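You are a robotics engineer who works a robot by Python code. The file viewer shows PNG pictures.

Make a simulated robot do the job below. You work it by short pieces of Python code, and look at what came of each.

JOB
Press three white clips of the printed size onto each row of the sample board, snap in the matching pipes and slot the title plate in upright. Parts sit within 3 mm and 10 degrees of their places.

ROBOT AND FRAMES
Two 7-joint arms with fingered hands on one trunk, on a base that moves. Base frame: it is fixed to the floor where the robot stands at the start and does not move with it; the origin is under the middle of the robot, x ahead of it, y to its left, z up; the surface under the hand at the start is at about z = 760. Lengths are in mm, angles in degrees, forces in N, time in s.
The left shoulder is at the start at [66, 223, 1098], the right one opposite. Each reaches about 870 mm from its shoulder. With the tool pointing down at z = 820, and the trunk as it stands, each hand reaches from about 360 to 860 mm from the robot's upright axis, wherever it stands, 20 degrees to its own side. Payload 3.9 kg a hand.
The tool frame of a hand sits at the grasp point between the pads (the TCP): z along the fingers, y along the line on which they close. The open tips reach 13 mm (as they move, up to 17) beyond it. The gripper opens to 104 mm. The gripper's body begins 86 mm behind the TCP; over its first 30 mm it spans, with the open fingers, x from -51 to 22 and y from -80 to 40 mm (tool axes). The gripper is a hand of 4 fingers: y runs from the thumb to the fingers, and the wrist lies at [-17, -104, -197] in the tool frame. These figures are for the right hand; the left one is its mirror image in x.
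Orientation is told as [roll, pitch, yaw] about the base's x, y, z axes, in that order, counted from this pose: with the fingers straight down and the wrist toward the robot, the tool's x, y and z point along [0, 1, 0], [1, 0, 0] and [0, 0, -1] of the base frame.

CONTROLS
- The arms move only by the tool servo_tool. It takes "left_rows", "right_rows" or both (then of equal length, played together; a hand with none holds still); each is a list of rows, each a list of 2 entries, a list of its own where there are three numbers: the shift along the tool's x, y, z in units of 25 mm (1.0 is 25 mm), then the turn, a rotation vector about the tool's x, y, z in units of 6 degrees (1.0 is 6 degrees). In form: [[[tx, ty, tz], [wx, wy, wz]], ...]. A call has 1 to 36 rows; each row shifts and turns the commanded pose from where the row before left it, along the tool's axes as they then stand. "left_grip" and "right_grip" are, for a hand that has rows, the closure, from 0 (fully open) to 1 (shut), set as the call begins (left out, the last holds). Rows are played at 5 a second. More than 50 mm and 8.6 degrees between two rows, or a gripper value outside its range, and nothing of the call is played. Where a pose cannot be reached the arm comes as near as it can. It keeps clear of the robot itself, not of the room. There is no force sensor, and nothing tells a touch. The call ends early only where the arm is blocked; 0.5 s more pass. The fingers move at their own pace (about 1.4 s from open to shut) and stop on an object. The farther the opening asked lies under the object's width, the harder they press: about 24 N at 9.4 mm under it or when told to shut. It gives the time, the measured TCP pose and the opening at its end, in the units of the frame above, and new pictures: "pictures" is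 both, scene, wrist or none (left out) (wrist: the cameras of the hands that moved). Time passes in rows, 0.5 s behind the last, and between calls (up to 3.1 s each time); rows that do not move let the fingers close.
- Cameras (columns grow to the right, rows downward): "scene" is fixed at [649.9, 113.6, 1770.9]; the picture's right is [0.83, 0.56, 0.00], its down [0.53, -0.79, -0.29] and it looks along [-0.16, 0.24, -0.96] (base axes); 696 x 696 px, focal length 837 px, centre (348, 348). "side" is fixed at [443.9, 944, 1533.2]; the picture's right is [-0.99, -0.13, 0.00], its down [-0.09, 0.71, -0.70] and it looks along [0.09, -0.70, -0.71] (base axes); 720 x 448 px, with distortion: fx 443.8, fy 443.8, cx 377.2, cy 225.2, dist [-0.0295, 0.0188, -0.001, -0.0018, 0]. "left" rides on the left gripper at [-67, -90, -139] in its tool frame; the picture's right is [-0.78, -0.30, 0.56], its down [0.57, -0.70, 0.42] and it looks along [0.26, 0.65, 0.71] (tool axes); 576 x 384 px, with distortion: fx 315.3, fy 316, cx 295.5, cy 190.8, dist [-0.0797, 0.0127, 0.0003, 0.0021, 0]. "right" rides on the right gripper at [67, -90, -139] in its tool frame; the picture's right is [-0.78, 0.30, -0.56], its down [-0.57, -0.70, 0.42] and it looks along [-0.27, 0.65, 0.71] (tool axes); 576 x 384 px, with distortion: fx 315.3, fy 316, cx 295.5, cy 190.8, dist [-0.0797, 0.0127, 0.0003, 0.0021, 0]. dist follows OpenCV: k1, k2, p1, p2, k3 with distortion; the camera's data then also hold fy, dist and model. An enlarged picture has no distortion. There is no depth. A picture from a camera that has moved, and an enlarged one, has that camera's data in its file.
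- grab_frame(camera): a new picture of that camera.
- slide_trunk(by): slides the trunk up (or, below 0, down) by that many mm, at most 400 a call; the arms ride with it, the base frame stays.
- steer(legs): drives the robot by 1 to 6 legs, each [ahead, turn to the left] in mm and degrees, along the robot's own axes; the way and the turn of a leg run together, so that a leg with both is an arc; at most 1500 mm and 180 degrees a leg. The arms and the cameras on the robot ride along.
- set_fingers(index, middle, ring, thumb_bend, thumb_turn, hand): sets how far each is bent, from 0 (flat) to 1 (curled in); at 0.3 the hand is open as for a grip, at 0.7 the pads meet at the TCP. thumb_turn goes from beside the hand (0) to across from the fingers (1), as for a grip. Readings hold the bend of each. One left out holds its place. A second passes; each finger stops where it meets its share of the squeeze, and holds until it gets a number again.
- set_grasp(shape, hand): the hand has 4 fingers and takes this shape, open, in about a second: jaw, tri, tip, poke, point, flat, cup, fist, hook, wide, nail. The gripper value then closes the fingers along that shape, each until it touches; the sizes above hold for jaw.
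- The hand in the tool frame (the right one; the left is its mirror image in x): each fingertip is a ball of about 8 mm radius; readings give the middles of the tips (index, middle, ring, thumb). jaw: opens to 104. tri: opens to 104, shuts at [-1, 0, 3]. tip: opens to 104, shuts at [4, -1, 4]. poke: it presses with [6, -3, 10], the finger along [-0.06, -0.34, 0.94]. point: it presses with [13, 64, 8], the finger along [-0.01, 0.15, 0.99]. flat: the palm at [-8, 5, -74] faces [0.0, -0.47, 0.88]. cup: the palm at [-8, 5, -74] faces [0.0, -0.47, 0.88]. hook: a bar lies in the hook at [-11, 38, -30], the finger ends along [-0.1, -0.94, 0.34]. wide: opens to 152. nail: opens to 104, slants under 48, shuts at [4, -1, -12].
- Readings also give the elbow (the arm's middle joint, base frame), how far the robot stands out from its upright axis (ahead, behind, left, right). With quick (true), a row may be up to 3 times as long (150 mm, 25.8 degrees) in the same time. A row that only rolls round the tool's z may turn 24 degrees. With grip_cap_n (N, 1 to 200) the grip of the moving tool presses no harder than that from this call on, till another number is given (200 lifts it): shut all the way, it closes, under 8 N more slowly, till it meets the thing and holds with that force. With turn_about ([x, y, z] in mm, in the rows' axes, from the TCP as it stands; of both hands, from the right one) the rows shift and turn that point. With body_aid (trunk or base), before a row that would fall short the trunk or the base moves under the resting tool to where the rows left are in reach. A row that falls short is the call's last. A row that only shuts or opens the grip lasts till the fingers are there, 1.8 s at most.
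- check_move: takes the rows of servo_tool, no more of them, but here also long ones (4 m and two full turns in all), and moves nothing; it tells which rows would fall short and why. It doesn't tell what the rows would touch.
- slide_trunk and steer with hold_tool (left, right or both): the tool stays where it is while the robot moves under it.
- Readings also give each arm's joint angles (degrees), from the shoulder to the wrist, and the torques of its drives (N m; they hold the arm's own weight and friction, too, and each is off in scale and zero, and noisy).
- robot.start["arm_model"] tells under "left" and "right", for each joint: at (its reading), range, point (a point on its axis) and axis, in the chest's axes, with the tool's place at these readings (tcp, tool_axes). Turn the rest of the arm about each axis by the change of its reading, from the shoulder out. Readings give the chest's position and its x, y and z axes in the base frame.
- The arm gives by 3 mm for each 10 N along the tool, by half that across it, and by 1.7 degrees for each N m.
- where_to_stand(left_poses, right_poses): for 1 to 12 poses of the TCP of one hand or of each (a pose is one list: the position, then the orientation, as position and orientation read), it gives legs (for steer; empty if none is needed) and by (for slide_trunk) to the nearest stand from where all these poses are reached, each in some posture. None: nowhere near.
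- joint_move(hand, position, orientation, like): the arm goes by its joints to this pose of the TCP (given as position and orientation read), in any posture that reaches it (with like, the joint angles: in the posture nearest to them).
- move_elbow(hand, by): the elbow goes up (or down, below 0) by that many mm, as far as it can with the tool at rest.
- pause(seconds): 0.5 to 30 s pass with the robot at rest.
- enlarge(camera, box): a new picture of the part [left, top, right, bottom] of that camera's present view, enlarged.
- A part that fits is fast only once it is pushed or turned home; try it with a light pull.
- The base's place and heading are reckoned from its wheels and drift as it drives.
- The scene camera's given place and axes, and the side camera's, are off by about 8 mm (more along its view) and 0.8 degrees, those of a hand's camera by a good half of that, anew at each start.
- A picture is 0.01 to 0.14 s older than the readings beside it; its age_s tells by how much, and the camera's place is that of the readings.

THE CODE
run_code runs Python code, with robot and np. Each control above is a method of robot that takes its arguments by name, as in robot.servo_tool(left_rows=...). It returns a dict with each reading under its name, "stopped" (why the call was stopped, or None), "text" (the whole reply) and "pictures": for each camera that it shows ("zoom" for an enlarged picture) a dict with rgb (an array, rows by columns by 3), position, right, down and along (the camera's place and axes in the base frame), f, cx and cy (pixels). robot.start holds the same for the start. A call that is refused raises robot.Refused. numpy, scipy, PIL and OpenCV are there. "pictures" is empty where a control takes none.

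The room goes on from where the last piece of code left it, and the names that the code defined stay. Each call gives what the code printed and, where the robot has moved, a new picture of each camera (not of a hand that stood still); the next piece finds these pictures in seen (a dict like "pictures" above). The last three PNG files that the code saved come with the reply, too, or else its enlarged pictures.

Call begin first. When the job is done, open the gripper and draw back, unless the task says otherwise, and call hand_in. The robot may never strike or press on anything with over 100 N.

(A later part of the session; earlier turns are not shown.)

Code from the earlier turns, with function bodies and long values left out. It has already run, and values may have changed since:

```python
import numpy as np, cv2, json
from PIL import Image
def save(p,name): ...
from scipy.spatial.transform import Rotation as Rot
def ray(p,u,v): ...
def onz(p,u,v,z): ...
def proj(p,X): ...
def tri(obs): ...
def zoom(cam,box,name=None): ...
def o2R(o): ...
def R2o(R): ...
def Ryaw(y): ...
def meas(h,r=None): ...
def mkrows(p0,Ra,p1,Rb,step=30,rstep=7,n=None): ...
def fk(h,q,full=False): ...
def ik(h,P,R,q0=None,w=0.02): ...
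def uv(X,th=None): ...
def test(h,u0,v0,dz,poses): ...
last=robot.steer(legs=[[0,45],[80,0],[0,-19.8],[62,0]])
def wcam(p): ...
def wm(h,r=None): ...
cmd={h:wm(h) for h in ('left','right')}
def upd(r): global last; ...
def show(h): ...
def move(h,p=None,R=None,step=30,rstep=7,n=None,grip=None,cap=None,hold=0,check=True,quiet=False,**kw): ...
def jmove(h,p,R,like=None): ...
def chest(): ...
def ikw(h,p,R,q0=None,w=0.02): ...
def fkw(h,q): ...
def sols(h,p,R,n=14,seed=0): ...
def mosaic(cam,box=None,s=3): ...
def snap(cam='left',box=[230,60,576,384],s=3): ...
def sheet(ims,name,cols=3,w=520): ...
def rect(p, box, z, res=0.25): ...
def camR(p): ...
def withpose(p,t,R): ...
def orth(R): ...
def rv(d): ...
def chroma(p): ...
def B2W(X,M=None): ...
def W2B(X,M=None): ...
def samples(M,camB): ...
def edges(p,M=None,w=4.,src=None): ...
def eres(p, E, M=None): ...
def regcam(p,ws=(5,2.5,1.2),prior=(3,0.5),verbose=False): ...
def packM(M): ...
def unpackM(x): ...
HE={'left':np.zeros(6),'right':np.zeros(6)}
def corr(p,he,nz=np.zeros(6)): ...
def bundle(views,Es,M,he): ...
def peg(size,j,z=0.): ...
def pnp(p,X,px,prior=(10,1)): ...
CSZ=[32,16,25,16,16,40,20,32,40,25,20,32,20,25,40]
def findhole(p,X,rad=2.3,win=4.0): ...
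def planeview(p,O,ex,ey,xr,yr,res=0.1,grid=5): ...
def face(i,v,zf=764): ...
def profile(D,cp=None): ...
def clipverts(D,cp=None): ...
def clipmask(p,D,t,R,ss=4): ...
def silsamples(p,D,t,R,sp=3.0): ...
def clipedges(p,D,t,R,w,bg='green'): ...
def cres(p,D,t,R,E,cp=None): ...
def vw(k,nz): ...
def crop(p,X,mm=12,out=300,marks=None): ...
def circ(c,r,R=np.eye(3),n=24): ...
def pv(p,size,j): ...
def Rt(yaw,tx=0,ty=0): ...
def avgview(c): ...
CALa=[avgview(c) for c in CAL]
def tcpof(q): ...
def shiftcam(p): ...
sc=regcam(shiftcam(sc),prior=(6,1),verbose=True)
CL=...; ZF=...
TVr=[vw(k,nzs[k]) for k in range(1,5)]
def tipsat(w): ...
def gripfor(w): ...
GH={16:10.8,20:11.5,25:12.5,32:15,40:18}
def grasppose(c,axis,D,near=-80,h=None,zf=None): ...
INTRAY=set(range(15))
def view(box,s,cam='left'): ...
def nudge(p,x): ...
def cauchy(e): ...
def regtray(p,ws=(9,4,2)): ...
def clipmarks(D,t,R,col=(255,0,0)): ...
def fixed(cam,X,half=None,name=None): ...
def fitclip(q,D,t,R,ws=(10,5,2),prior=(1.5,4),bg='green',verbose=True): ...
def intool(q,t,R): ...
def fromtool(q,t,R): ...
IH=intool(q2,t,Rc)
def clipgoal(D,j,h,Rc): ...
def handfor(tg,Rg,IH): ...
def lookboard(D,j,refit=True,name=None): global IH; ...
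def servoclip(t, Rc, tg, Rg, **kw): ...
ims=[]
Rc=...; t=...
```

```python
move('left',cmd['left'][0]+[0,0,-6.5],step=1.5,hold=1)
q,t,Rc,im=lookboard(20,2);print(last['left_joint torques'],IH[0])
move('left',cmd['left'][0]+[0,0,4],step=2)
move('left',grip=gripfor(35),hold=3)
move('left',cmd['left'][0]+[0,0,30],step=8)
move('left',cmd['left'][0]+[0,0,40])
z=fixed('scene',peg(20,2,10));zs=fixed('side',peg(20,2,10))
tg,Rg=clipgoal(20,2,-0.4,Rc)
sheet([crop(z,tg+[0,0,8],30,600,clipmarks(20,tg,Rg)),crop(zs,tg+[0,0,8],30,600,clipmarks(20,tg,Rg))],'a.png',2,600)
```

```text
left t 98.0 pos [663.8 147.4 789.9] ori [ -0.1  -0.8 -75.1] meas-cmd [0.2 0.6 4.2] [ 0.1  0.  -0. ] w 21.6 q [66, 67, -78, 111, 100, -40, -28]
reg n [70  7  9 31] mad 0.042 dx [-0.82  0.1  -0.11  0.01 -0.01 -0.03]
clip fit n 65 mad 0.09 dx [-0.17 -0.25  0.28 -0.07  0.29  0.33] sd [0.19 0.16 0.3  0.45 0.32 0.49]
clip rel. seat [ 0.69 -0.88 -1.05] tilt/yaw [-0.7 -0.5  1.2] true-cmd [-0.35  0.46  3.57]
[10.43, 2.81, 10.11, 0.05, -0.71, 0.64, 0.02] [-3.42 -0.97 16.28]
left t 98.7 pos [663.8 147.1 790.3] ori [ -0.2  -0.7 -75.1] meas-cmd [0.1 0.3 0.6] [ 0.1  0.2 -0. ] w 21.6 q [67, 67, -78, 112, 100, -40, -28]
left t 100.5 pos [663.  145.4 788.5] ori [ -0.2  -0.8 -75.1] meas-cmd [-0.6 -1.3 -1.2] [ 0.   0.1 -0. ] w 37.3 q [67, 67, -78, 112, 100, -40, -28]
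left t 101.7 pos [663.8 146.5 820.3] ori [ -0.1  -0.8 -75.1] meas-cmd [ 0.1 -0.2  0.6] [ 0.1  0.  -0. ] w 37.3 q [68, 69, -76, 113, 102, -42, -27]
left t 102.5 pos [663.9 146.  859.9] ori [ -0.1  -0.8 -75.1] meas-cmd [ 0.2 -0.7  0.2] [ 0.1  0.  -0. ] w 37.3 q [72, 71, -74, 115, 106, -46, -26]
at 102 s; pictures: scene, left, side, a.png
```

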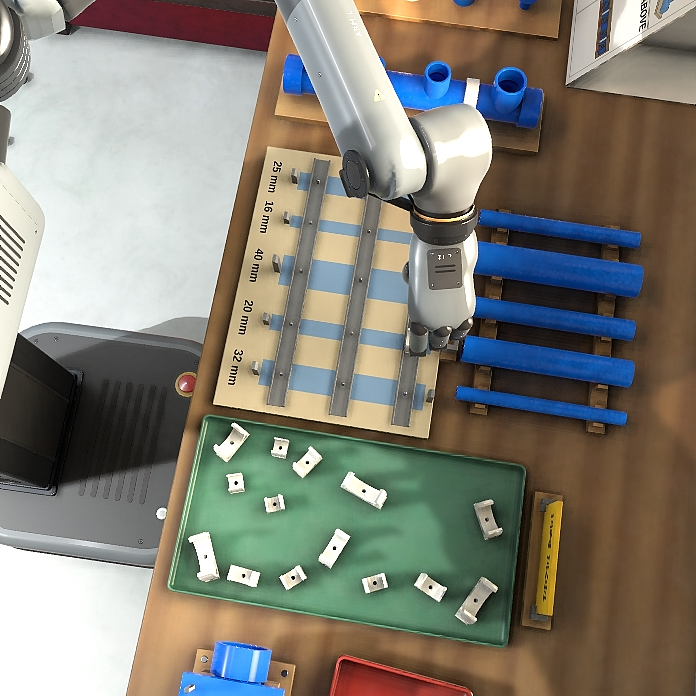

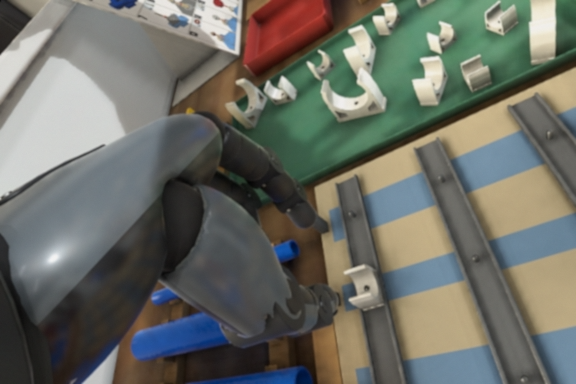

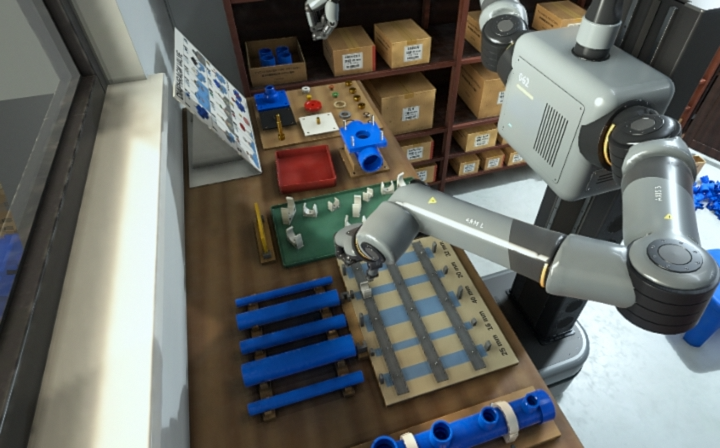

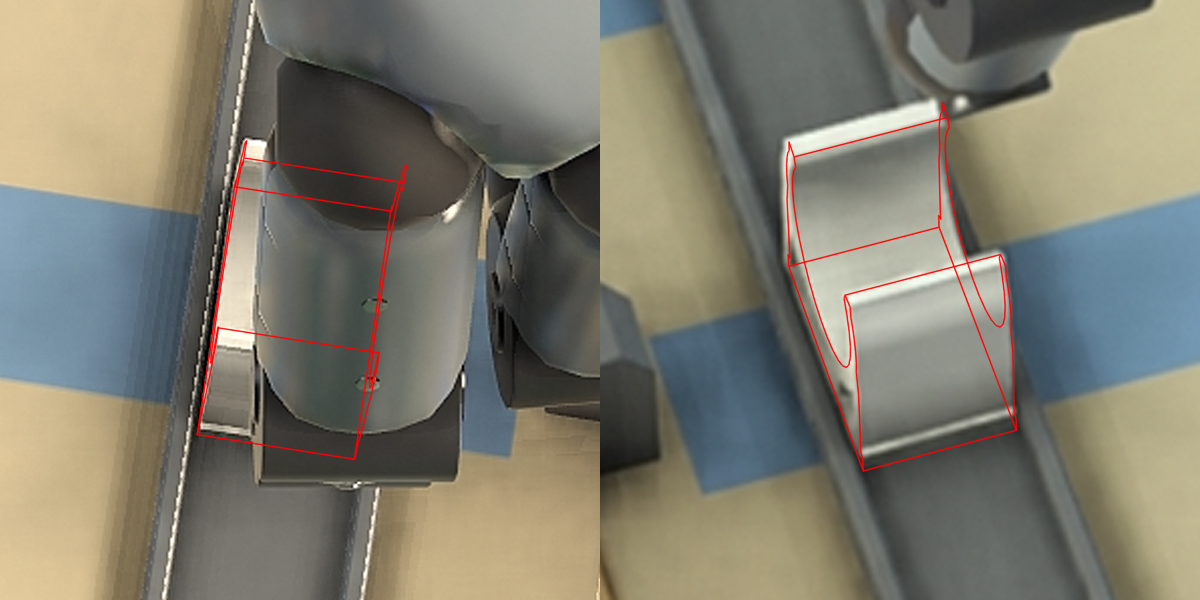

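```python
ZSAFE=850
PLACED={(20,2)}
def grasppose(c,axis,D,near=-80,h=None,zf=None):
    W=1.254*D;xi=np.interp(W,[20,25,31,40,50],[-7.6,-8,-8.5,-9.3,-10.0]);xt=0.7
    sk=np.degrees(np.arctan2(xt-xi,W+9.5));mid=np.array([(xi+xt)/2,-1.6,3.5])
    yaw=axis+sk;yaw=near+(yaw-near+90)%180-90;R=Ryaw(yaw)
    return np.r_[c[:2],(ZF if zf is None else zf)+(GH[D] if h is None else h)]-R@mid,R,yaw
def clearance(i,near,extra=10):
    D=CSZ[i];P,R,yaw=grasppose(CL[i],CL[i,2],D,near);a,b=tipsat(1.254*D+extra);out=[]
    for k in INTRAY-{i}:
        Dk=CSZ[k];g=np.array([[x,y,0] for x in np.linspace(-.66*Dk,.66*Dk,14) for y in np.linspace(-8,8,5)])@rv([0,0,CL[k,2]]).T+np.r_[CL[k,:2],ZF+1.2*Dk]
        T=(g-P)@R;hz=max(0,-T[0,2]+3)   # height of its top above the tip centres
        d1=min(np.hypot(T[:,0]-a[0],T[:,1]-np.clip(T[:,1],a[1],a[1]+0.5*hz)).min(),np.hypot(T[:,0]-b[0],T[:,1]-np.clip(T[:,1],b[1]-0.5*hz,b[1])).min())-10
        d2=np.hypot(T[:,0]-np.clip(T[:,0],0,42),T[:,1]-np.clip(T[:,1],-15,55)).min()
        if d1<12 or (d2<5 and hz>15): out.append((k,Dk,round(d1,1),round(d2,1),round(hz)))
    return round(yaw),[(P+R@a)[:2].round(),(P+R@b)[:2].round()],out
def travel(p,R,grip=None,h='left'):
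    p0,Ra=cmd[h];p=np.array(p,float)
    ya,yb=R2o(Ra)[2],R2o(R)[2]
    ya=(ya+240)%360-240;yb=(yb+240)%360-240
    if abs(ya-yb)>120:
        move(h,(p0+p)/2,Ryaw((ya+yb)/2),grip=grip,quiet=True)
    move(h,p,R,grip=grip)
def pick(i,near=-70,extra=10,cap=12,h=None,off=(0,0,0)):
    global IH,IH0
    D=CSZ[i];P,R,yaw=grasppose(CL[i],CL[i,2],D,near,h);P=P+off;print('pick',i,D,P,yaw,clearance(i,near,extra))
    if cmd['left'][0][2]<ZSAFE-5: move('left',np.r_[cmd['left'][0][:2],ZSAFE],quiet=True)
    travel(np.r_[P[:2],ZSAFE],R,grip=gripfor(1.254*D+extra))
    move('left',P+[0,0,1.2*D+4],R,step=15,hold=1,quiet=True)
    q=regtray(view([295,110,520,330],2.4));err=tcpof(q)[0]-cmd['left'][0];print('true-cmd',err)
    assert np.linalg.norm(err)<4
    move('left',P-err+[0,0,7],R,step=9,quiet=True)
    move('left',P-err,R,step=3.5,hold=1,quiet=True)
    q=regtray(view([265,190,375,315],2.9));e=tcpof(q)[0]-P;print('at grasp',e)
    assert np.linalg.norm(e)<3.5
    if np.linalg.norm(e)>1.2: move('left',cmd['left'][0]-e*[1,1,0.8],step=2,quiet=True)
    IHg=intool(q,np.r_[CL[i,:2],ZF]+(e if np.linalg.norm(e)>1.2 else 0),rv([0,0,CL[i,2]]))
    r=move('left',grip=1.0,cap=cap,hold=4);print(r['left_fingertips'][0],r['left_fingertips'][3])
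    assert abs(r['left_gripper_width']-(1.254*D-3))<4
    INTRAY.discard(i)
    move('left',cmd['left'][0]+[0,0,12],step=6,hold=1,quiet=True)
    q2=view(cbox(D),cscale(D));t,Rc=fitclip(q2,D,*fromtool(q2,*IHg),ws=(14,7,4,2));IH=IH0=intool(q2,t,Rc)
    print('in hand',IH[0],'tilt',Rot.from_matrix(Rc).as_euler('xyz',degrees=True))
    move('left',np.r_[cmd['left'][0][:2],ZSAFE],step=20,quiet=True)
    return crop(q2,t+[0,0,D*0.5],D*0.9+10,450,clipmarks(D,t,Rc))
def cbox(D): return [255,205,365,300] if D<=20 else ([250,195,375,310] if D<=25 else [235,180,385,325])
def cscale(D): return 3.75 if D<=20 else (3.1 if D<=25 else 2.45)
for i in sorted(INTRAY): print(i,CSZ[i],clearance(i,-40),clearance(i,-130) if abs(clearance(i,-40)[0]-clearance(i,-130)[0])>1 else '')
im=pick(12,near=-40);Image.fromarray(im).save('a.png')
```

```text
0 32 (-106, [array([454., -40.]), array([482.,  21.])], [(3, 16, np.float64(8.6), np.float64(0.0), 4)]) 
1 16 (-76, [array([526., -29.]), array([523.,  18.])], [(2, 25, np.float64(8.5), np.float64(0.0), 19)]) 
2 25 (-112, [array([544., -41.]), array([574.,   8.])], [(4, 16, np.float64(5.1), np.float64(0.4), 6), (5, 40, np.float64(35.6), np.float64(1.0), 35)]) 
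3 16 (-55, [array([492., -76.]), array([472., -34.])], [(0, 32, np.float64(-10.0), np.float64(14.7), 27)]) 
4 16 (39, [array([553., -59.]), array([512., -81.])], [(2, 25, np.float64(9.3), np.float64(0.0), 19)]) (-141, [array([510., -81.]), array([551., -59.])], [(2, 25, np.float64(8.4), np.float64(32.7), 19)])
5 40 (-9, [array([668., -50.]), array([595., -27.])], [(2, 25, np.float64(11.3), np.float64(45.6), 11)]) (-189, [array([594., -26.]), array([667., -49.])], [(2, 25, np.float64(9.8), np.float64(13.2), 11), (11, 32, np.float64(50.1), np.float64(2.8), 20)])
7 32 (-53, [array([791., -76.]), array([759., -17.])], []) 
8 40 (-54, [array([ 485., -176.]), array([ 448., -109.])], [(9, 25, np.float64(8.4), np.float64(0.0), 12)]) 
9 25 (8, [array([ 543., -156.]), array([ 485., -154.])], [(8, 40, np.float64(-9.7), np.float64(16.2), 35), (10, 20, np.float64(-2.4), np.float64(0.0), 11)]) (-172, [array([ 483., -153.]), array([ 542., -155.])], [(8, 40, np.float64(-10.0), np.float64(0.0), 35), (10, 20, np.float64(-2.5), np.float64(27.2), 11)])
10 20 (-124, [array([ 549., -165.]), array([ 586., -129.])], [(9, 25, np.float64(7.7), np.float64(26.7), 18), (11, 32, np.float64(-7.3), np.float64(20.1), 26)]) 
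11 32 (-101, [array([ 597., -139.]), array([619., -76.])], [(5, 40, np.float64(5.7), np.float64(46.9), 32), (10, 20, np.float64(2.3), np.float64(21.8), 8)]) 
12 20 (40, [array([ 684., -124.]), array([ 639., -150.])], [(11, 32, np.float64(25.2), np.float64(4.5), 26), (13, 25, np.float64(7.6), np.float64(20.3), 18)]) (-140, [array([ 637., -149.]), array([ 682., -123.])], [(13, 25, np.float64(9.6), np.float64(23.9), 18)])
13 25 (-11, [array([ 750., -141.]), array([ 696., -121.])], [(12, 20, np.float64(11.0), np.float64(37.3), 11), (14, 40, np.float64(-8.8), np.float64(0.0), 35)]) (-191, [array([ 695., -119.]), array([ 750., -140.])], [(12, 20, np.float64(11.0), np.float64(0.0), 11), (14, 40, np.float64(-9.6), np.float64(22.6), 35)])
14 40 (-107, [array([ 757., -171.]), array([ 789., -101.])], []) 
pick 12 20 [ 659.39 -132.85  779.22] 39.697463594872886 (40, [array([ 684., -124.]), array([ 639., -150.])], [(11, 32, np.float64(25.2), np.float64(4.5), 26), (13, 25, np.float64(7.6), np.float64(20.3), 18)])
left t 106.4 pos [ 659.4 -132.1  849.6] ori [ 0.   0.  39.9] meas-cmd [ 0.   0.7 -0.4] [0.  0.  0.2] w 37.3 q [90, 0, -84, 76, 60, -104, 130]
tray reg [(12, 95, 0.23), (13, 118, 0.18), (14, 67, 0.12)] [-0.81 -0.48  0.15 -0.01 -0.04  0.05]
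true-cmd [-0.14  0.52 -0.51]
tray reg [(12, 102, 0.19)] [-0.15  0.6   0.39  0.   -0.01  0.  ]
at grasp [-0.24  0.05  0.31]
left t 111.7 pos [ 659.4 -133.3  779.4] ori [ 0.1  0.1 39.6] meas-cmd [-0.1  0.  -0.3] [ 0.   0.1 -0.1] w 21.0 q [90, -4, -95, 71, 64, -93, 134]
[-7.8, 16.1, 4.0] [0.9, -18.9, 2.3]
clip fit n 169 mad 0.11 dx [-0.03  0.32  0.51  0.19  0.93 -2.86] sd [0.11 0.11 0.21 0.26 0.13 0.14]
in hand [-3.48 -1.56 14.8 ] tilt [ 0.08  0.88 22.77]
at 114 s; pictures: scene, left, side, a.png
```

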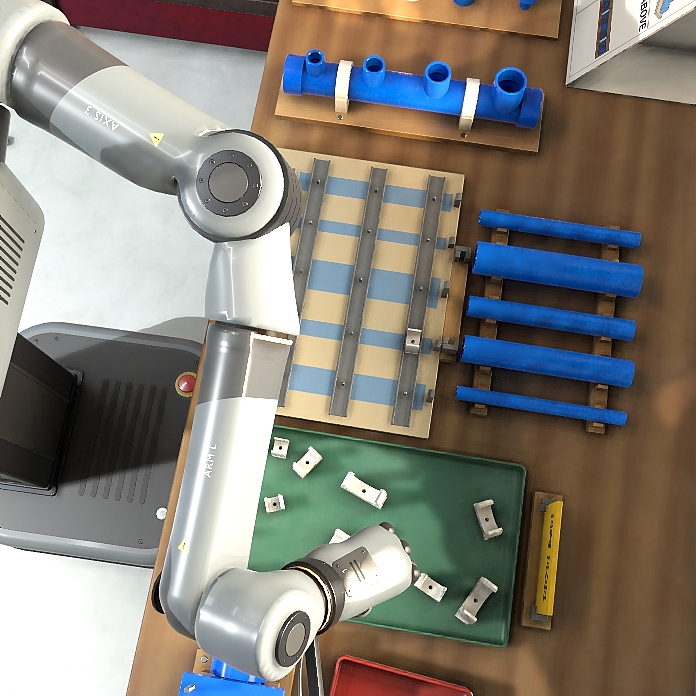

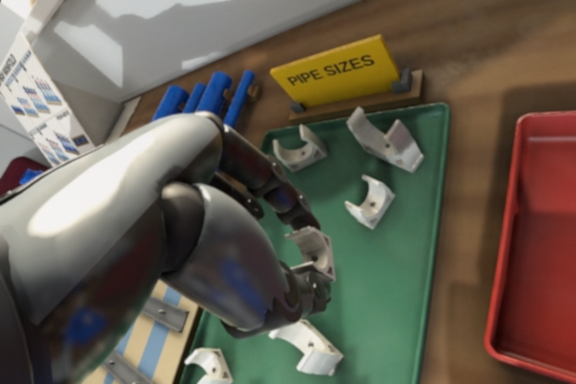

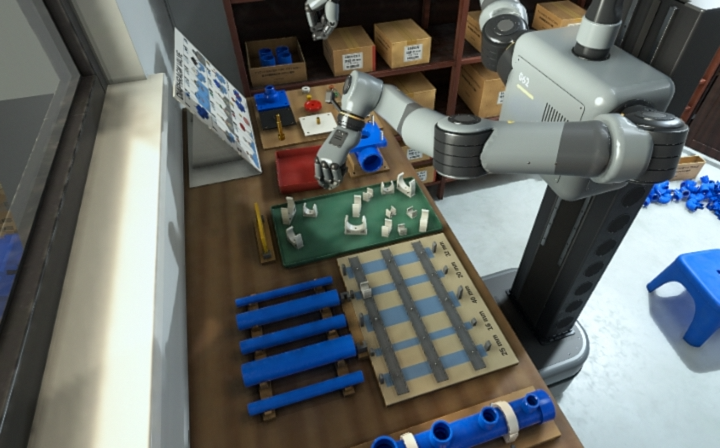

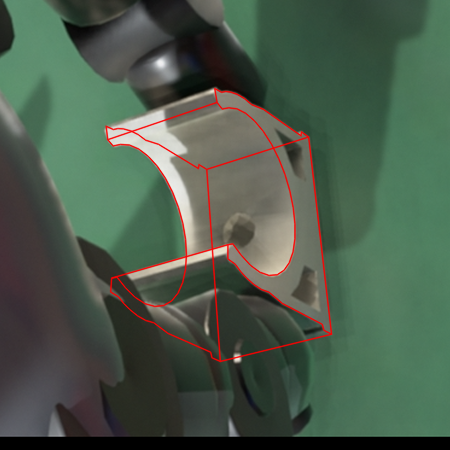

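```python
SEAT=-0.4
PEGH={16:5.5,20:6.5,25:7.5,32:8.5,40:8.5}
def lookboard(D,j,refit=True,tag=''):
    global IH
    q=view([245,135,576,384],2.9);q=regcam(q,ws=(2.5,1.2),prior=(0.6,0.06));n=len(q['E'])
    t,Rc=fromtool(q,*IH0)
    if refit: t,Rc=fitclip(q,D,t,Rc,ws=(6,3,2),prior=(0.3,2),bg='any',verbose=False)
    IH=intool(q,t,Rc);tg,Rg=clipgoal(D,j,SEAT,Rc)
    q['rel']=t-tg;q['give']=tcpof(q)[0]-cmd['left'][0];q['tilt']=np.degrees(Rot.from_matrix(Rc@Rg.T).as_rotvec())
    print(tag,'n',n,'clip-seat',q['rel'].round(2),'tilt',q['tilt'].round(1),'give',q['give'].round(2),'slip',(IH[0]-IH0[0]).round(2),'tq',last['left_joint torques'][0],last['left_joint torques'][2])
    im=crop(q,t+[0,0,D*0.4],D*0.9+10,450,clipmarks(D,t,Rc)+[(circ(peg(D,j,2),2.1),(0,255,255)),(np.array([peg(D,j,2),peg(D,j,PEGH[D]+2)]),(0,255,255))])
    return q,t,Rc,im
def place(D,j,extra=9):
    assert (D,j) not in PLACED
    Rc=Ryaw(-75)@IH0[1];tg,Rg=clipgoal(D,j,PEGH[D]+7,Rc);Ph,Rh=handfor(tg,Rg,IH0)
    travel(np.r_[Ph[:2],ZSAFE],Rh)
    move('left',Ph,Rh,step=12,hold=1,quiet=True)
    q,t,Rc,im=lookboard(D,j,tag='hover');assert np.linalg.norm(q['rel'][:2])<4
    for k in range(4):
        tg,Rg=clipgoal(D,j,PEGH[D]+1.5,Rc)
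        if np.abs(q['tilt']).max()<1.0 or k>1: Rg=Rc
        servoclip(t,Rc,tg,Rg,step=2,hold=1,quiet=True)
        q,t,Rc,im=lookboard(D,j,tag='above')
        if np.linalg.norm(q['rel'][:2])<0.65: break
    assert np.linalg.norm(q['rel'][:2])<1.0
    g0=q['give'][2];ims=[im]
    servoclip(t,Rc,clipgoal(D,j,SEAT,Rc)[0],Rc,step=1.5,hold=1,quiet=True)
    q,t,Rc,im=lookboard(D,j,tag='down ');ims.append(im);sheet(ims,'b.png',3,450)
    assert q['rel'][2]<3.2 and np.abs(q['tilt']).max()<6
    return finish(D,j,q,ims,extra)
def finish(D,j,q,ims,extra=9):
    z0=cmd['left'][0][2]+q['give'][2]-max(q['rel'][2],0)   # hand height with the clip at its seat
    def toz(z,**k): move('left',np.r_[cmd['left'][0][:2],z],step=1.5,quiet=True,**k)
    toz(z0-4.5,hold=1);q,t,Rc,im=lookboard(D,j,tag='press');ims.append(im);sheet(ims,'b.png',3,450)
    assert q['rel'][2]<0.7
    z0=tcpof(q)[0][2]+0.6
    toz(z0+2.2,hold=1);q,t,Rc,im=lookboard(D,j,tag='pull ')
    assert q['rel'][2]<0.9,'not fast'
    toz(z0-2.5);toz(z0-0.3)
    move('left',grip=gripfor(1.254*D+extra),hold=3,quiet=True)
    move('left',cmd['left'][0]+[0,0,0.8*D+8],step=7,quiet=True)
    move('left',np.r_[cmd['left'][0][:2],ZSAFE])
    PLACED.add((D,j));return ims
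ims=place(20,1)
```

```text
left t 117.4 pos [586.6 146.1 848.3] ori [ -0.6  -1.2 -72.2] meas-cmd [-1.2 -0.7 -1.7] [-0.5  0.2  0.2] w 21.5 q [106, 78, -117, 132, 107, -22, -18]
hover n 128 clip-seat [ 0.04 -1.37 12.92] tilt [0.3 0.5 2. ] give [ 0.46 -1.41 -0.74] slip [-0.3  -0.14  0.26] tq 10.62 9.7
above n 122 clip-seat [-0.08  1.57  8.82] tilt [ 0.1 -0.1 -0.3] give [ 0.3   0.08 -0.29] slip [-0.31 -0.19  0.26] tq 11.39 9.94
above n 124 clip-seat [-0.14 -0.34  8.44] tilt [ 0.1 -0.1 -0.3] give [ 0.16 -0.26 -0.27] slip [-0.32 -0.18  0.25] tq 11.06 9.71
down  n 115 clip-seat [-0.33  0.34  0.34] tilt [-0.  -0.1 -0.8] give [-0.28  0.39 -0.18] slip [-0.31  0.13  0.  ] tq 10.24 9.0
press n 108 clip-seat [ 0.31 -0.36 -0.11] tilt [-0.2 -0.5 -0.3] give [-0.13 -0.05  3.99] slip [ 0.07  0.51 -0.4 ] tq 8.25 5.12
pull  n 108 clip-seat [-0.14  0.19  0.69] tilt [ 0.1 -0.1 -0.9] give [-0.08  0.4  -1.73] slip [-0.34  0.3  -0.11] tq 10.79 9.46
left t 129.4 pos [588.3 148.4 850.1] ori [  0.1  -1.2 -74.5] meas-cmd [0.3 1.4 0.1] [ 0.1  0.  -0.1] w 35.8 q [104, 79, -113, 132, 109, -25, -22]
at 129 s; pictures: scene, left, side, b.png
```

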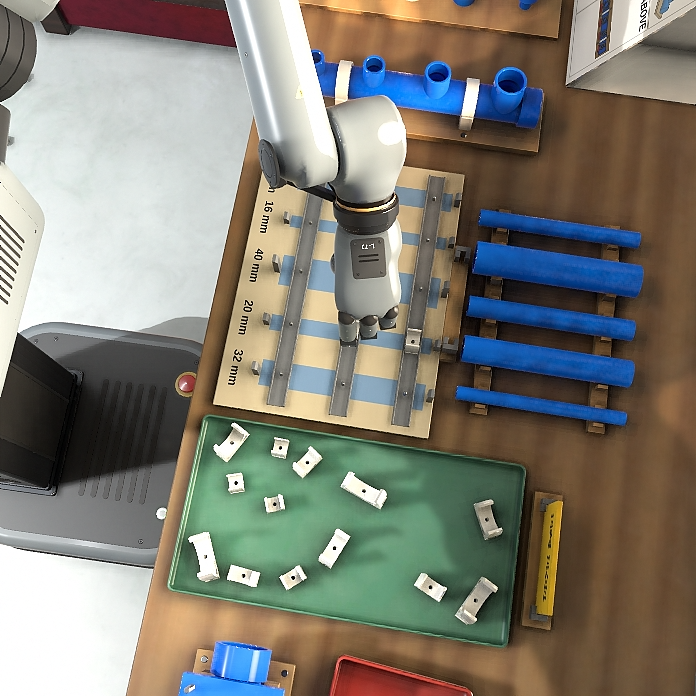

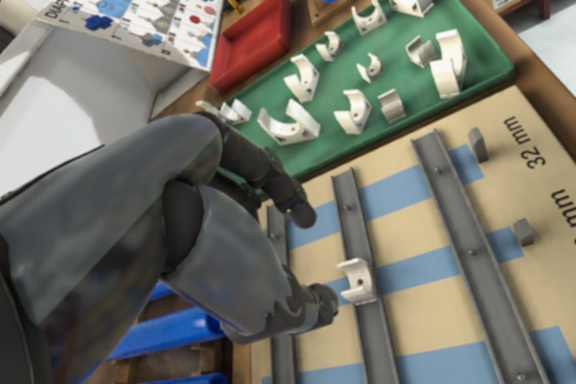

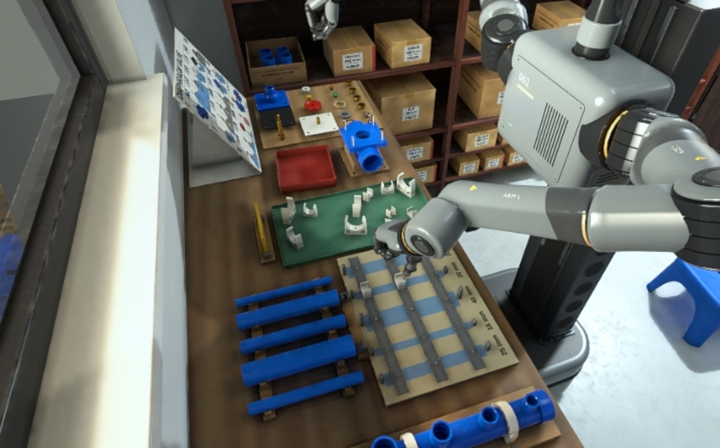

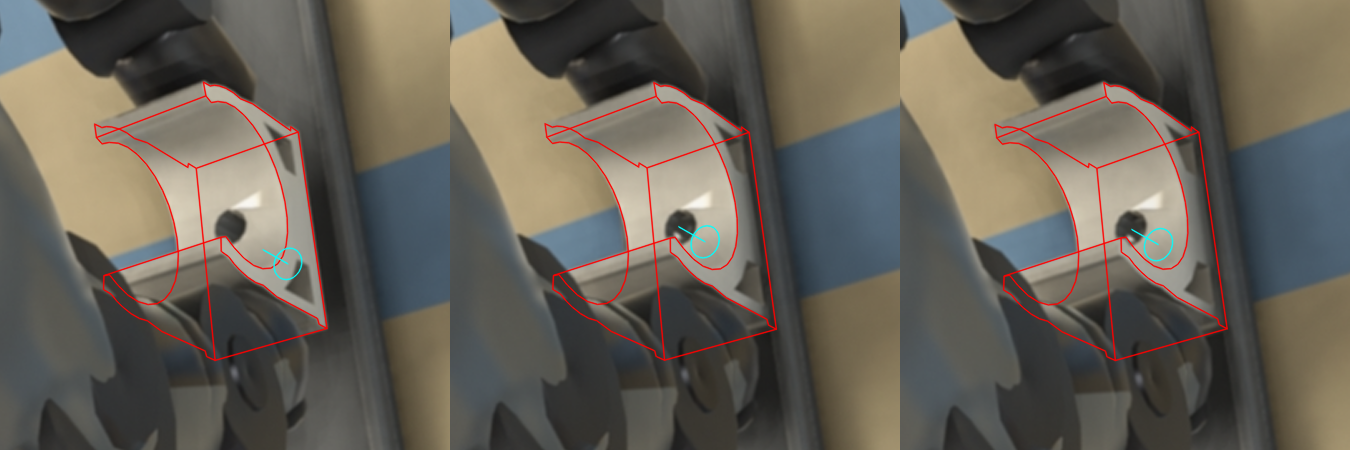

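```python
def elbow(z=1080,h='left'):
    d=z-last[h+'_elbow'][2]
    if abs(d)>30:
        upd(robot.move_elbow(hand=h,by=float(d)));show(h);print('elbow',last[h+'_elbow'])
move('left',cmd['left'][0]+[0,0,20]);elbow()
im=pick(4,near=-130);Image.fromarray(im).save('a.png')
```

```text
left t 130.1 pos [588.9 148.1 868.4] ori [  0.1  -1.1 -74.5] meas-cmd [ 1.   1.2 -1.6] [ 0.2  0.1 -0.1] w 35.8 q [106, 81, -112, 132, 113, -27, -24]
left t 132.1 pos [588.6 148.4 868.6] ori [  0.2  -1.2 -74.5] meas-cmd [ 0.7  1.5 -1.4] [ 0.1 -0.1 -0.1] w 35.8 q [48, 77, -50, 132, 93, -52, -15]
elbow [88.2, 611.0, 1083.9]
pick 4 16 [532.47 -73.77 778.52] -141.31475339053566 (-141, [array([510., -81.]), array([551., -59.])], [(2, 25, np.float64(8.4), np.float64(32.7), 19)])
left t 134.5 pos [532.4 -72.8 848.6] ori [   0.    -0.1 -141.4] meas-cmd [-0.1  1.  -1.4] [-0.1  0.1 -0.1] w 32.8 q [70, 26, -62, 100, 107, -80, -60]
tray reg [(0, 203, 0.08), (1, 184, 0.17), (3, 122, 0.13), (4, 78, 0.37)] [-0.43 -0.46 -0.25  0.03  0.02  0.05]
true-cmd [-1.06  0.64 -2.13]
tray reg [(3, 65, 0.08), (4, 101, 0.24)] [-0.21 -0.25  0.49  0.   -0.    0.  ]
at grasp [-0.19 -0.58  1.27]
left t 139.7 pos [532.5 -73.2 778.3] ori [  -0.1   -0.1 -141.4] meas-cmd [-1.2  0.6 -1.3] [ 0.   0.1 -0.1] w 18.8 q [65, 23, -68, 96, 101, -77, -65]
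[-8.2, 15.1, 4.1] [0.9, -14.7, 1.6]
clip fit n 131 mad 0.07 dx [-1.83 -1.15  0.28 -0.14 -1.6  -2.53] sd [0.13 0.13 0.27 0.36 0.18 0.18]
in hand [-2.7   0.18 14.03] tilt [-0.14 -1.61 20.42]
at 141 s; pictures: scene, left, side, a.png
```

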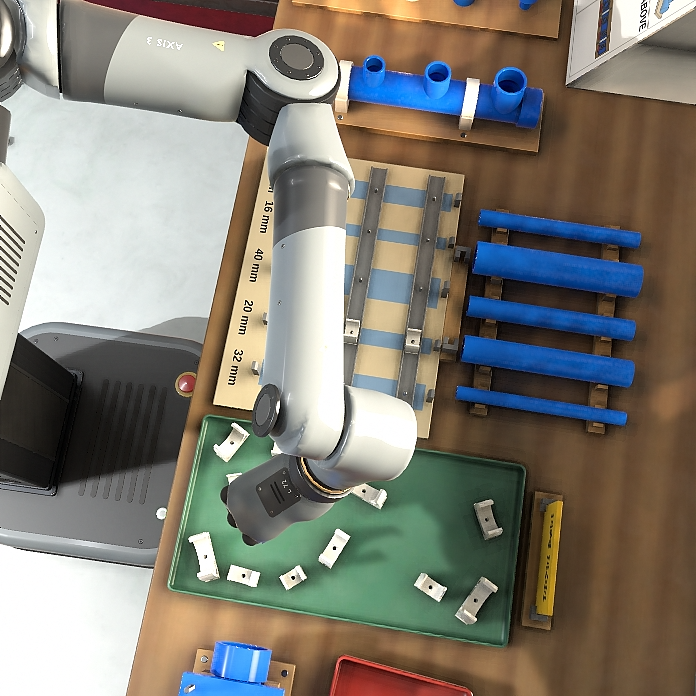

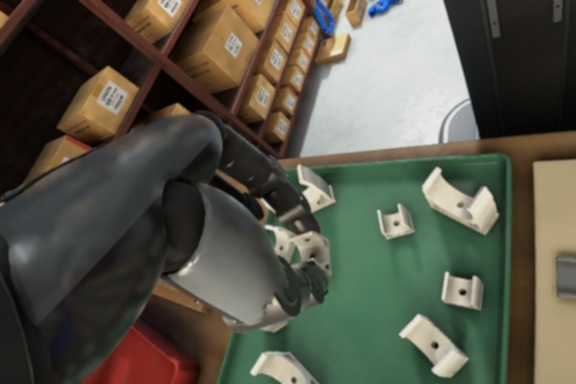

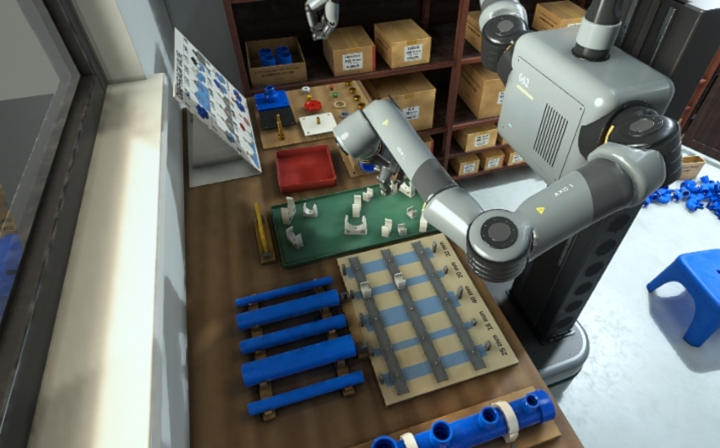

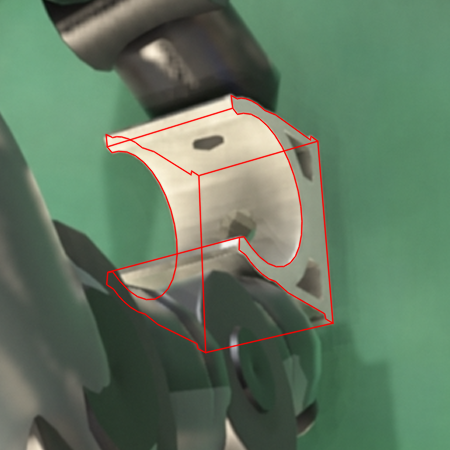

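```python
ims=place(16,2)
```

```text
left t 144.5 pos [659.7 286.  849.1] ori [ -0.7  -1.7 -71. ] meas-cmd [-0.4  0.3 -0.9] [-0.1 -0.1  0.1] w 18.8 q [42, 80, -44, 110, 112, -57, -43]
hover n 125 clip-seat [-0.53  0.77 12.19] tilt [0.1 0.2 3. ] give [-0.1   0.74 -0.51] slip [-0.42 -0.19  0.2 ] tq 10.76 13.23
above n 122 clip-seat [-0.3   0.11  7.81] tilt [0.1 0.2 0.3] give [-0.31  0.84 -0.1 ] slip [-0.43 -0.2   0.2 ] tq 11.41 13.13
down  n 114 clip-seat [ 0.42 -0.39  0.05] tilt [ 0.2 -0.1 -1.2] give [-0.3   0.37 -0.12] slip [-0.   -0.15  0.12] tq 10.98 13.22
press n 108 clip-seat [ 0.49 -0.51 -0.49] tilt [-0.2 -0.3 -0.9] give [-0.47  0.42  3.83] slip [ 0.13  0.07 -0.06] tq 9.04 9.62
pull  n 114 clip-seat [ 0.18 -0.16  0.09] tilt [-0.   0.1 -1.3] give [-0.38  0.49 -1.87] slip [-0.11 -0.31  0.29] tq 12.63 14.59
left t 156.0 pos [658.6 285.9 849.3] ori [ -0.6  -1.6 -73.9] meas-cmd [-2.3  1.1 -0.7] [0.1 0.  0.2] w 29.0 q [43, 80, -44, 109, 113, -60, -46]
at 156 s; pictures: scene, left, side, b.png
```

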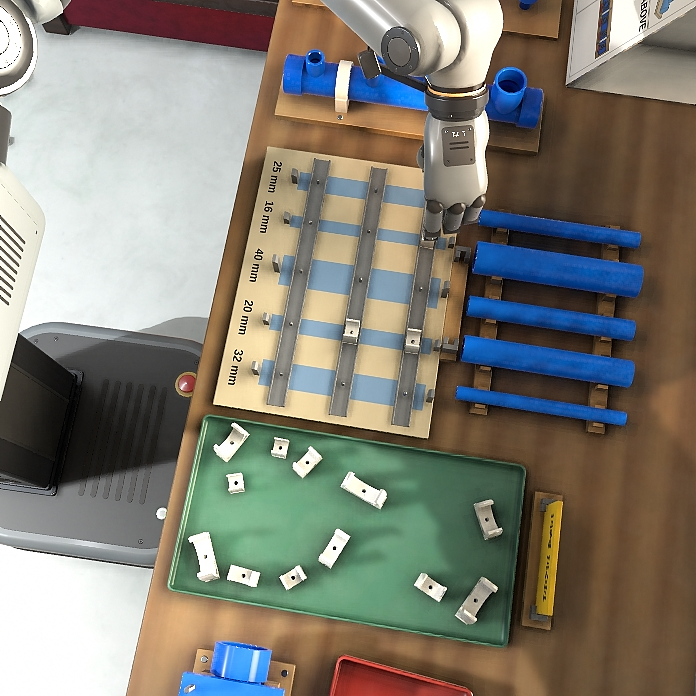

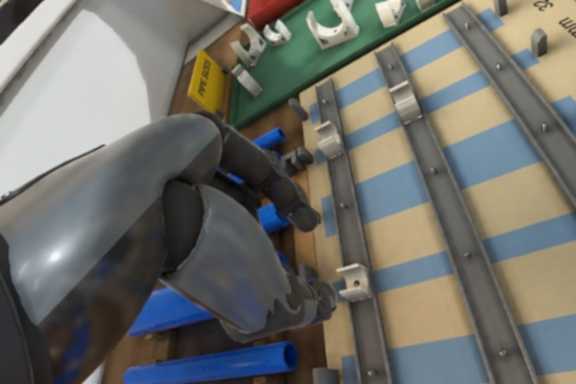

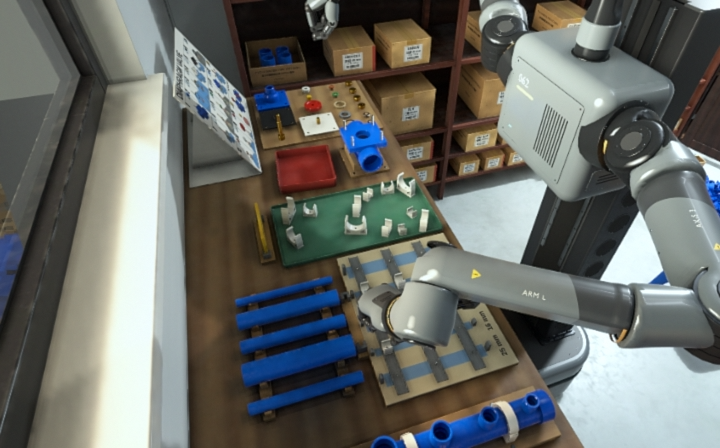

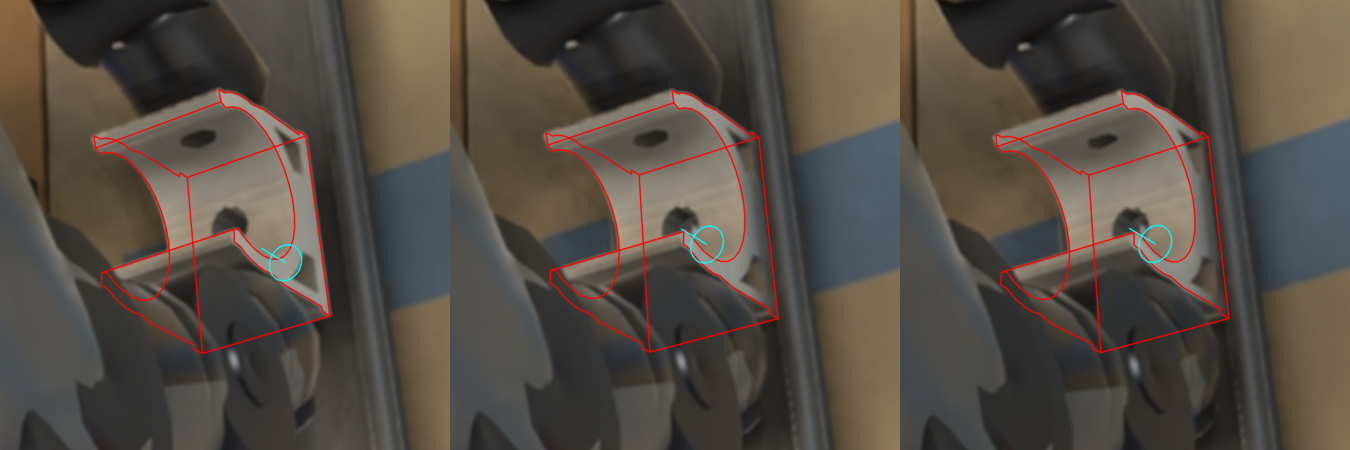

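```python
# section of the rim at u=525: draw, for each view, the picture's profile along its rays
def section(views,O,ex,xr,zr,res=0.08):
    return [planeview(v,np.array(O,float),ex,[0,0,1],xr,zr,res=res,grid=2) for v in views]
REG=[regcam(corr(c,HE['left'])) for c in CALa]
ims=[]
for v in (sc,TVr[1],REG[4],REG[8]):
    ims.append(planeview(v,np.array([500,0,772.]),[1,0,0],[0,1,0],(-45,45),(-10,45),res=0.1,grid=5))
    print(v['position'])
sheet(ims,'a.png',2,900)
```

```text
[ 634.53 -147.64 1750.49]
[ 534.69   48.34 1000.54]
[ 534.2   219.2  1020.83]
[555.5  339.81 989.75]
at 156 s; pictures: a.png
```

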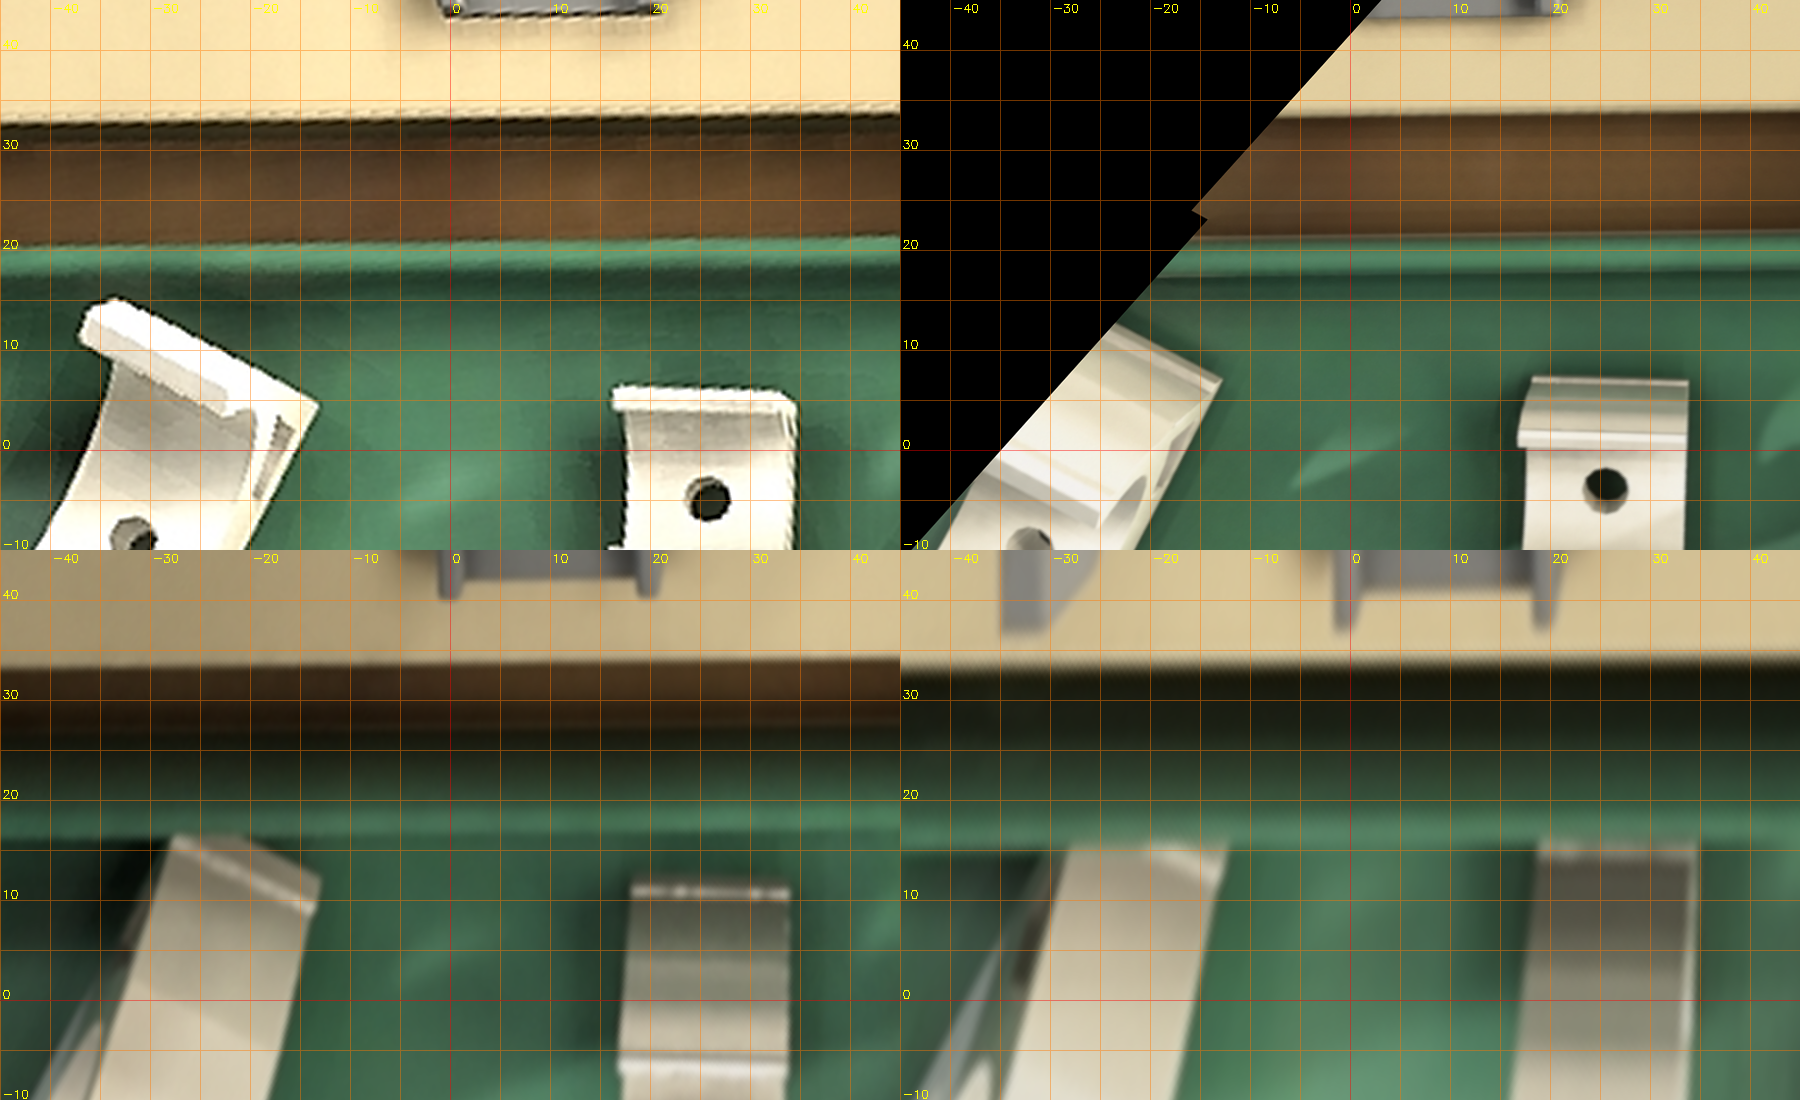

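```python
im=pick(0,near=-100,h=20.5);Image.fromarray(im).save('a.png')
```

```text
pick 0 32 [472.45 -12.05 788.22] -106.15571507990961 (-106, [array([454., -40.]), array([482.,  21.])], [(3, 16, np.float64(8.6), np.float64(0.0), 4)])
left t 158.9 pos [474.  -10.4 847.9] ori [  -0.2    0.1 -105.8] meas-cmd [ 1.5  1.7 -2.1] [0.2 0.2 0.4] w 48.3 q [58, 49, -63, 135, 85, -62, -17]
tray reg [(0, 139, 0.09), (3, 67, 0.27)] [-0.05  0.37  0.09  0.    0.01 -0.02]
true-cmd [-0.51  1.86 -0.72]
tray reg [(0, 132, 0.07), (3, 53, 0.37)] [-0.3  -0.24 -0.17 -0.01  0.   -0.01]
at grasp [ 0.04 -0.84  0.26]
left t 163.8 pos [472.7 -12.1 788.2] ori [  -0.3   -0.1 -105.8] meas-cmd [-0.2  1.8 -0.7] [-0.   0.3  0.4] w 34.5 q [53, 47, -70, 131, 76, -57, -20]
[-9.0, 23.7, 4.5] [1.7, -25.8, 3.0]
clip fit n 125 mad 0.06 dx [-1.21 -0.71  0.65 -0.06 -0.12 -1.69] sd [0.11 0.11 0.23 0.42 0.11 0.14]
in hand [-3.99 -1.16 23.62] tilt [-0.14 -0.13 60.8 ]
at 166 s; pictures: scene, left, side, a.png
```

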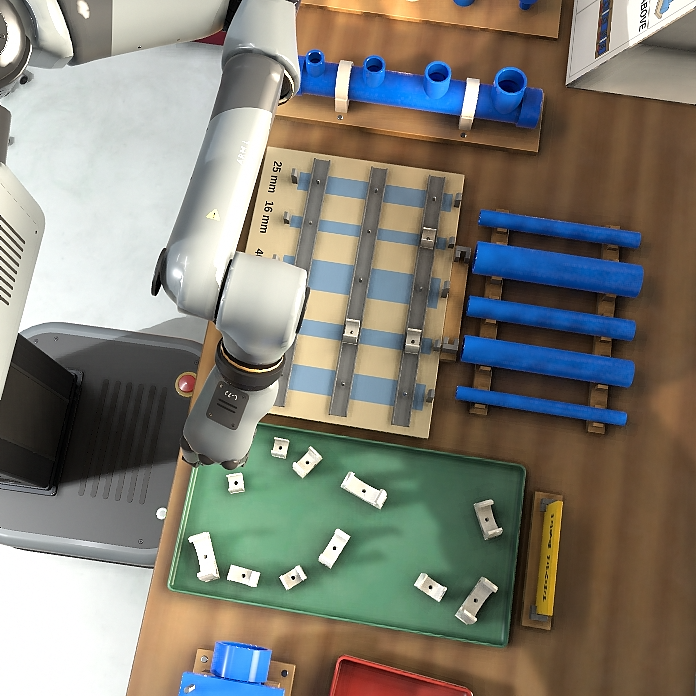

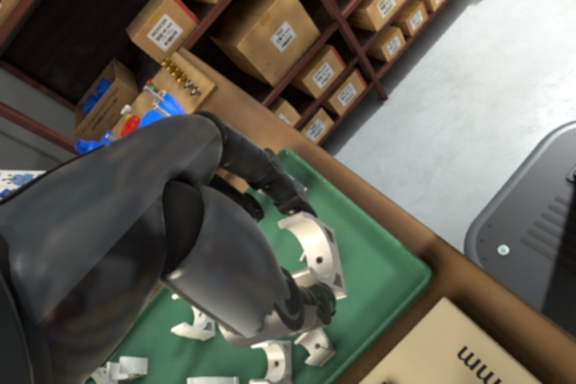

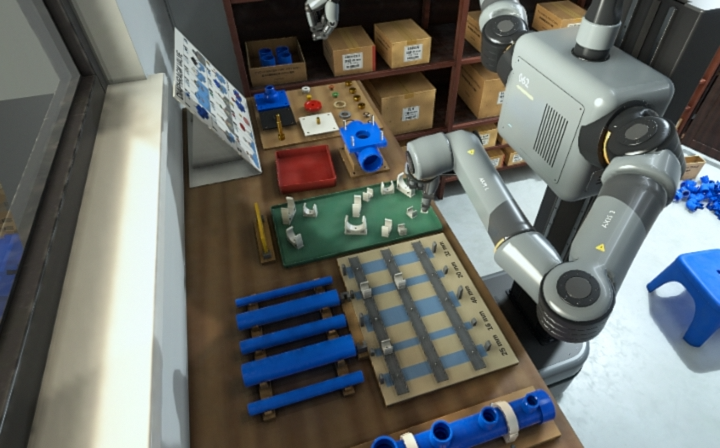

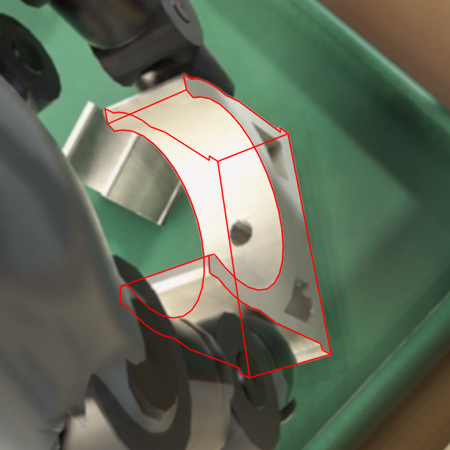

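```python
ZSAFE=865
move('left',np.r_[cmd['left'][0][:2],ZSAFE],quiet=True)
ims=place(32,2)
```

```text
left t 168.3 pos [664.2  83.9 864.1] ori [ -0.2  -0.3 -76. ] meas-cmd [ 0.1  0.3 -0.9] [-0.1 -0.2 -0.1] w 34.2 q [58, 56, -56, 113, 89, -58, -15]
hover n 81 clip-seat [ 0.19  1.08 14.64] tilt [-0.5 -0.   1. ] give [ 0.48  1.46 -0.94] slip [-0.42  0.27  0.31] tq 13.07 13.01
above n 87 clip-seat [-0.2  -0.27 10.97] tilt [0.  0.1 0. ] give [ 0.36  1.17 -0.36] slip [-0.44  0.25  0.32] tq 12.45 13.04
down  n 82 clip-seat [ 0.5  -0.64  0.44] tilt [-0.2 -0.7 -1.8] give [ 0.01  0.63 -0.29] slip [ 0.35  0.53 -0.06] tq 11.72 11.79
press n 89 clip-seat [ 0.37 -0.69 -0.13] tilt [-0.4 -0.4  0.4] give [0.11 0.6  4.35] slip [ 0.02  0.47 -0.09] tq 8.56 7.37
pull  n 83 clip-seat [-0.05 -0.01  0.57] tilt [ 0.  -0.2  0.1] give [-0.1   0.78 -1.84] slip [ 0.04 -0.02  0.19] tq 12.44 12.39
left t 180.8 pos [664.6  84.  864.4] ori [ -0.2   0.2 -76.9] meas-cmd [ 0.5  1.5 -0.6] [-0.  -0.   0.1] w 49.6 q [59, 56, -56, 113, 89, -59, -16]
at 181 s; pictures: scene, left, side, b.png
```

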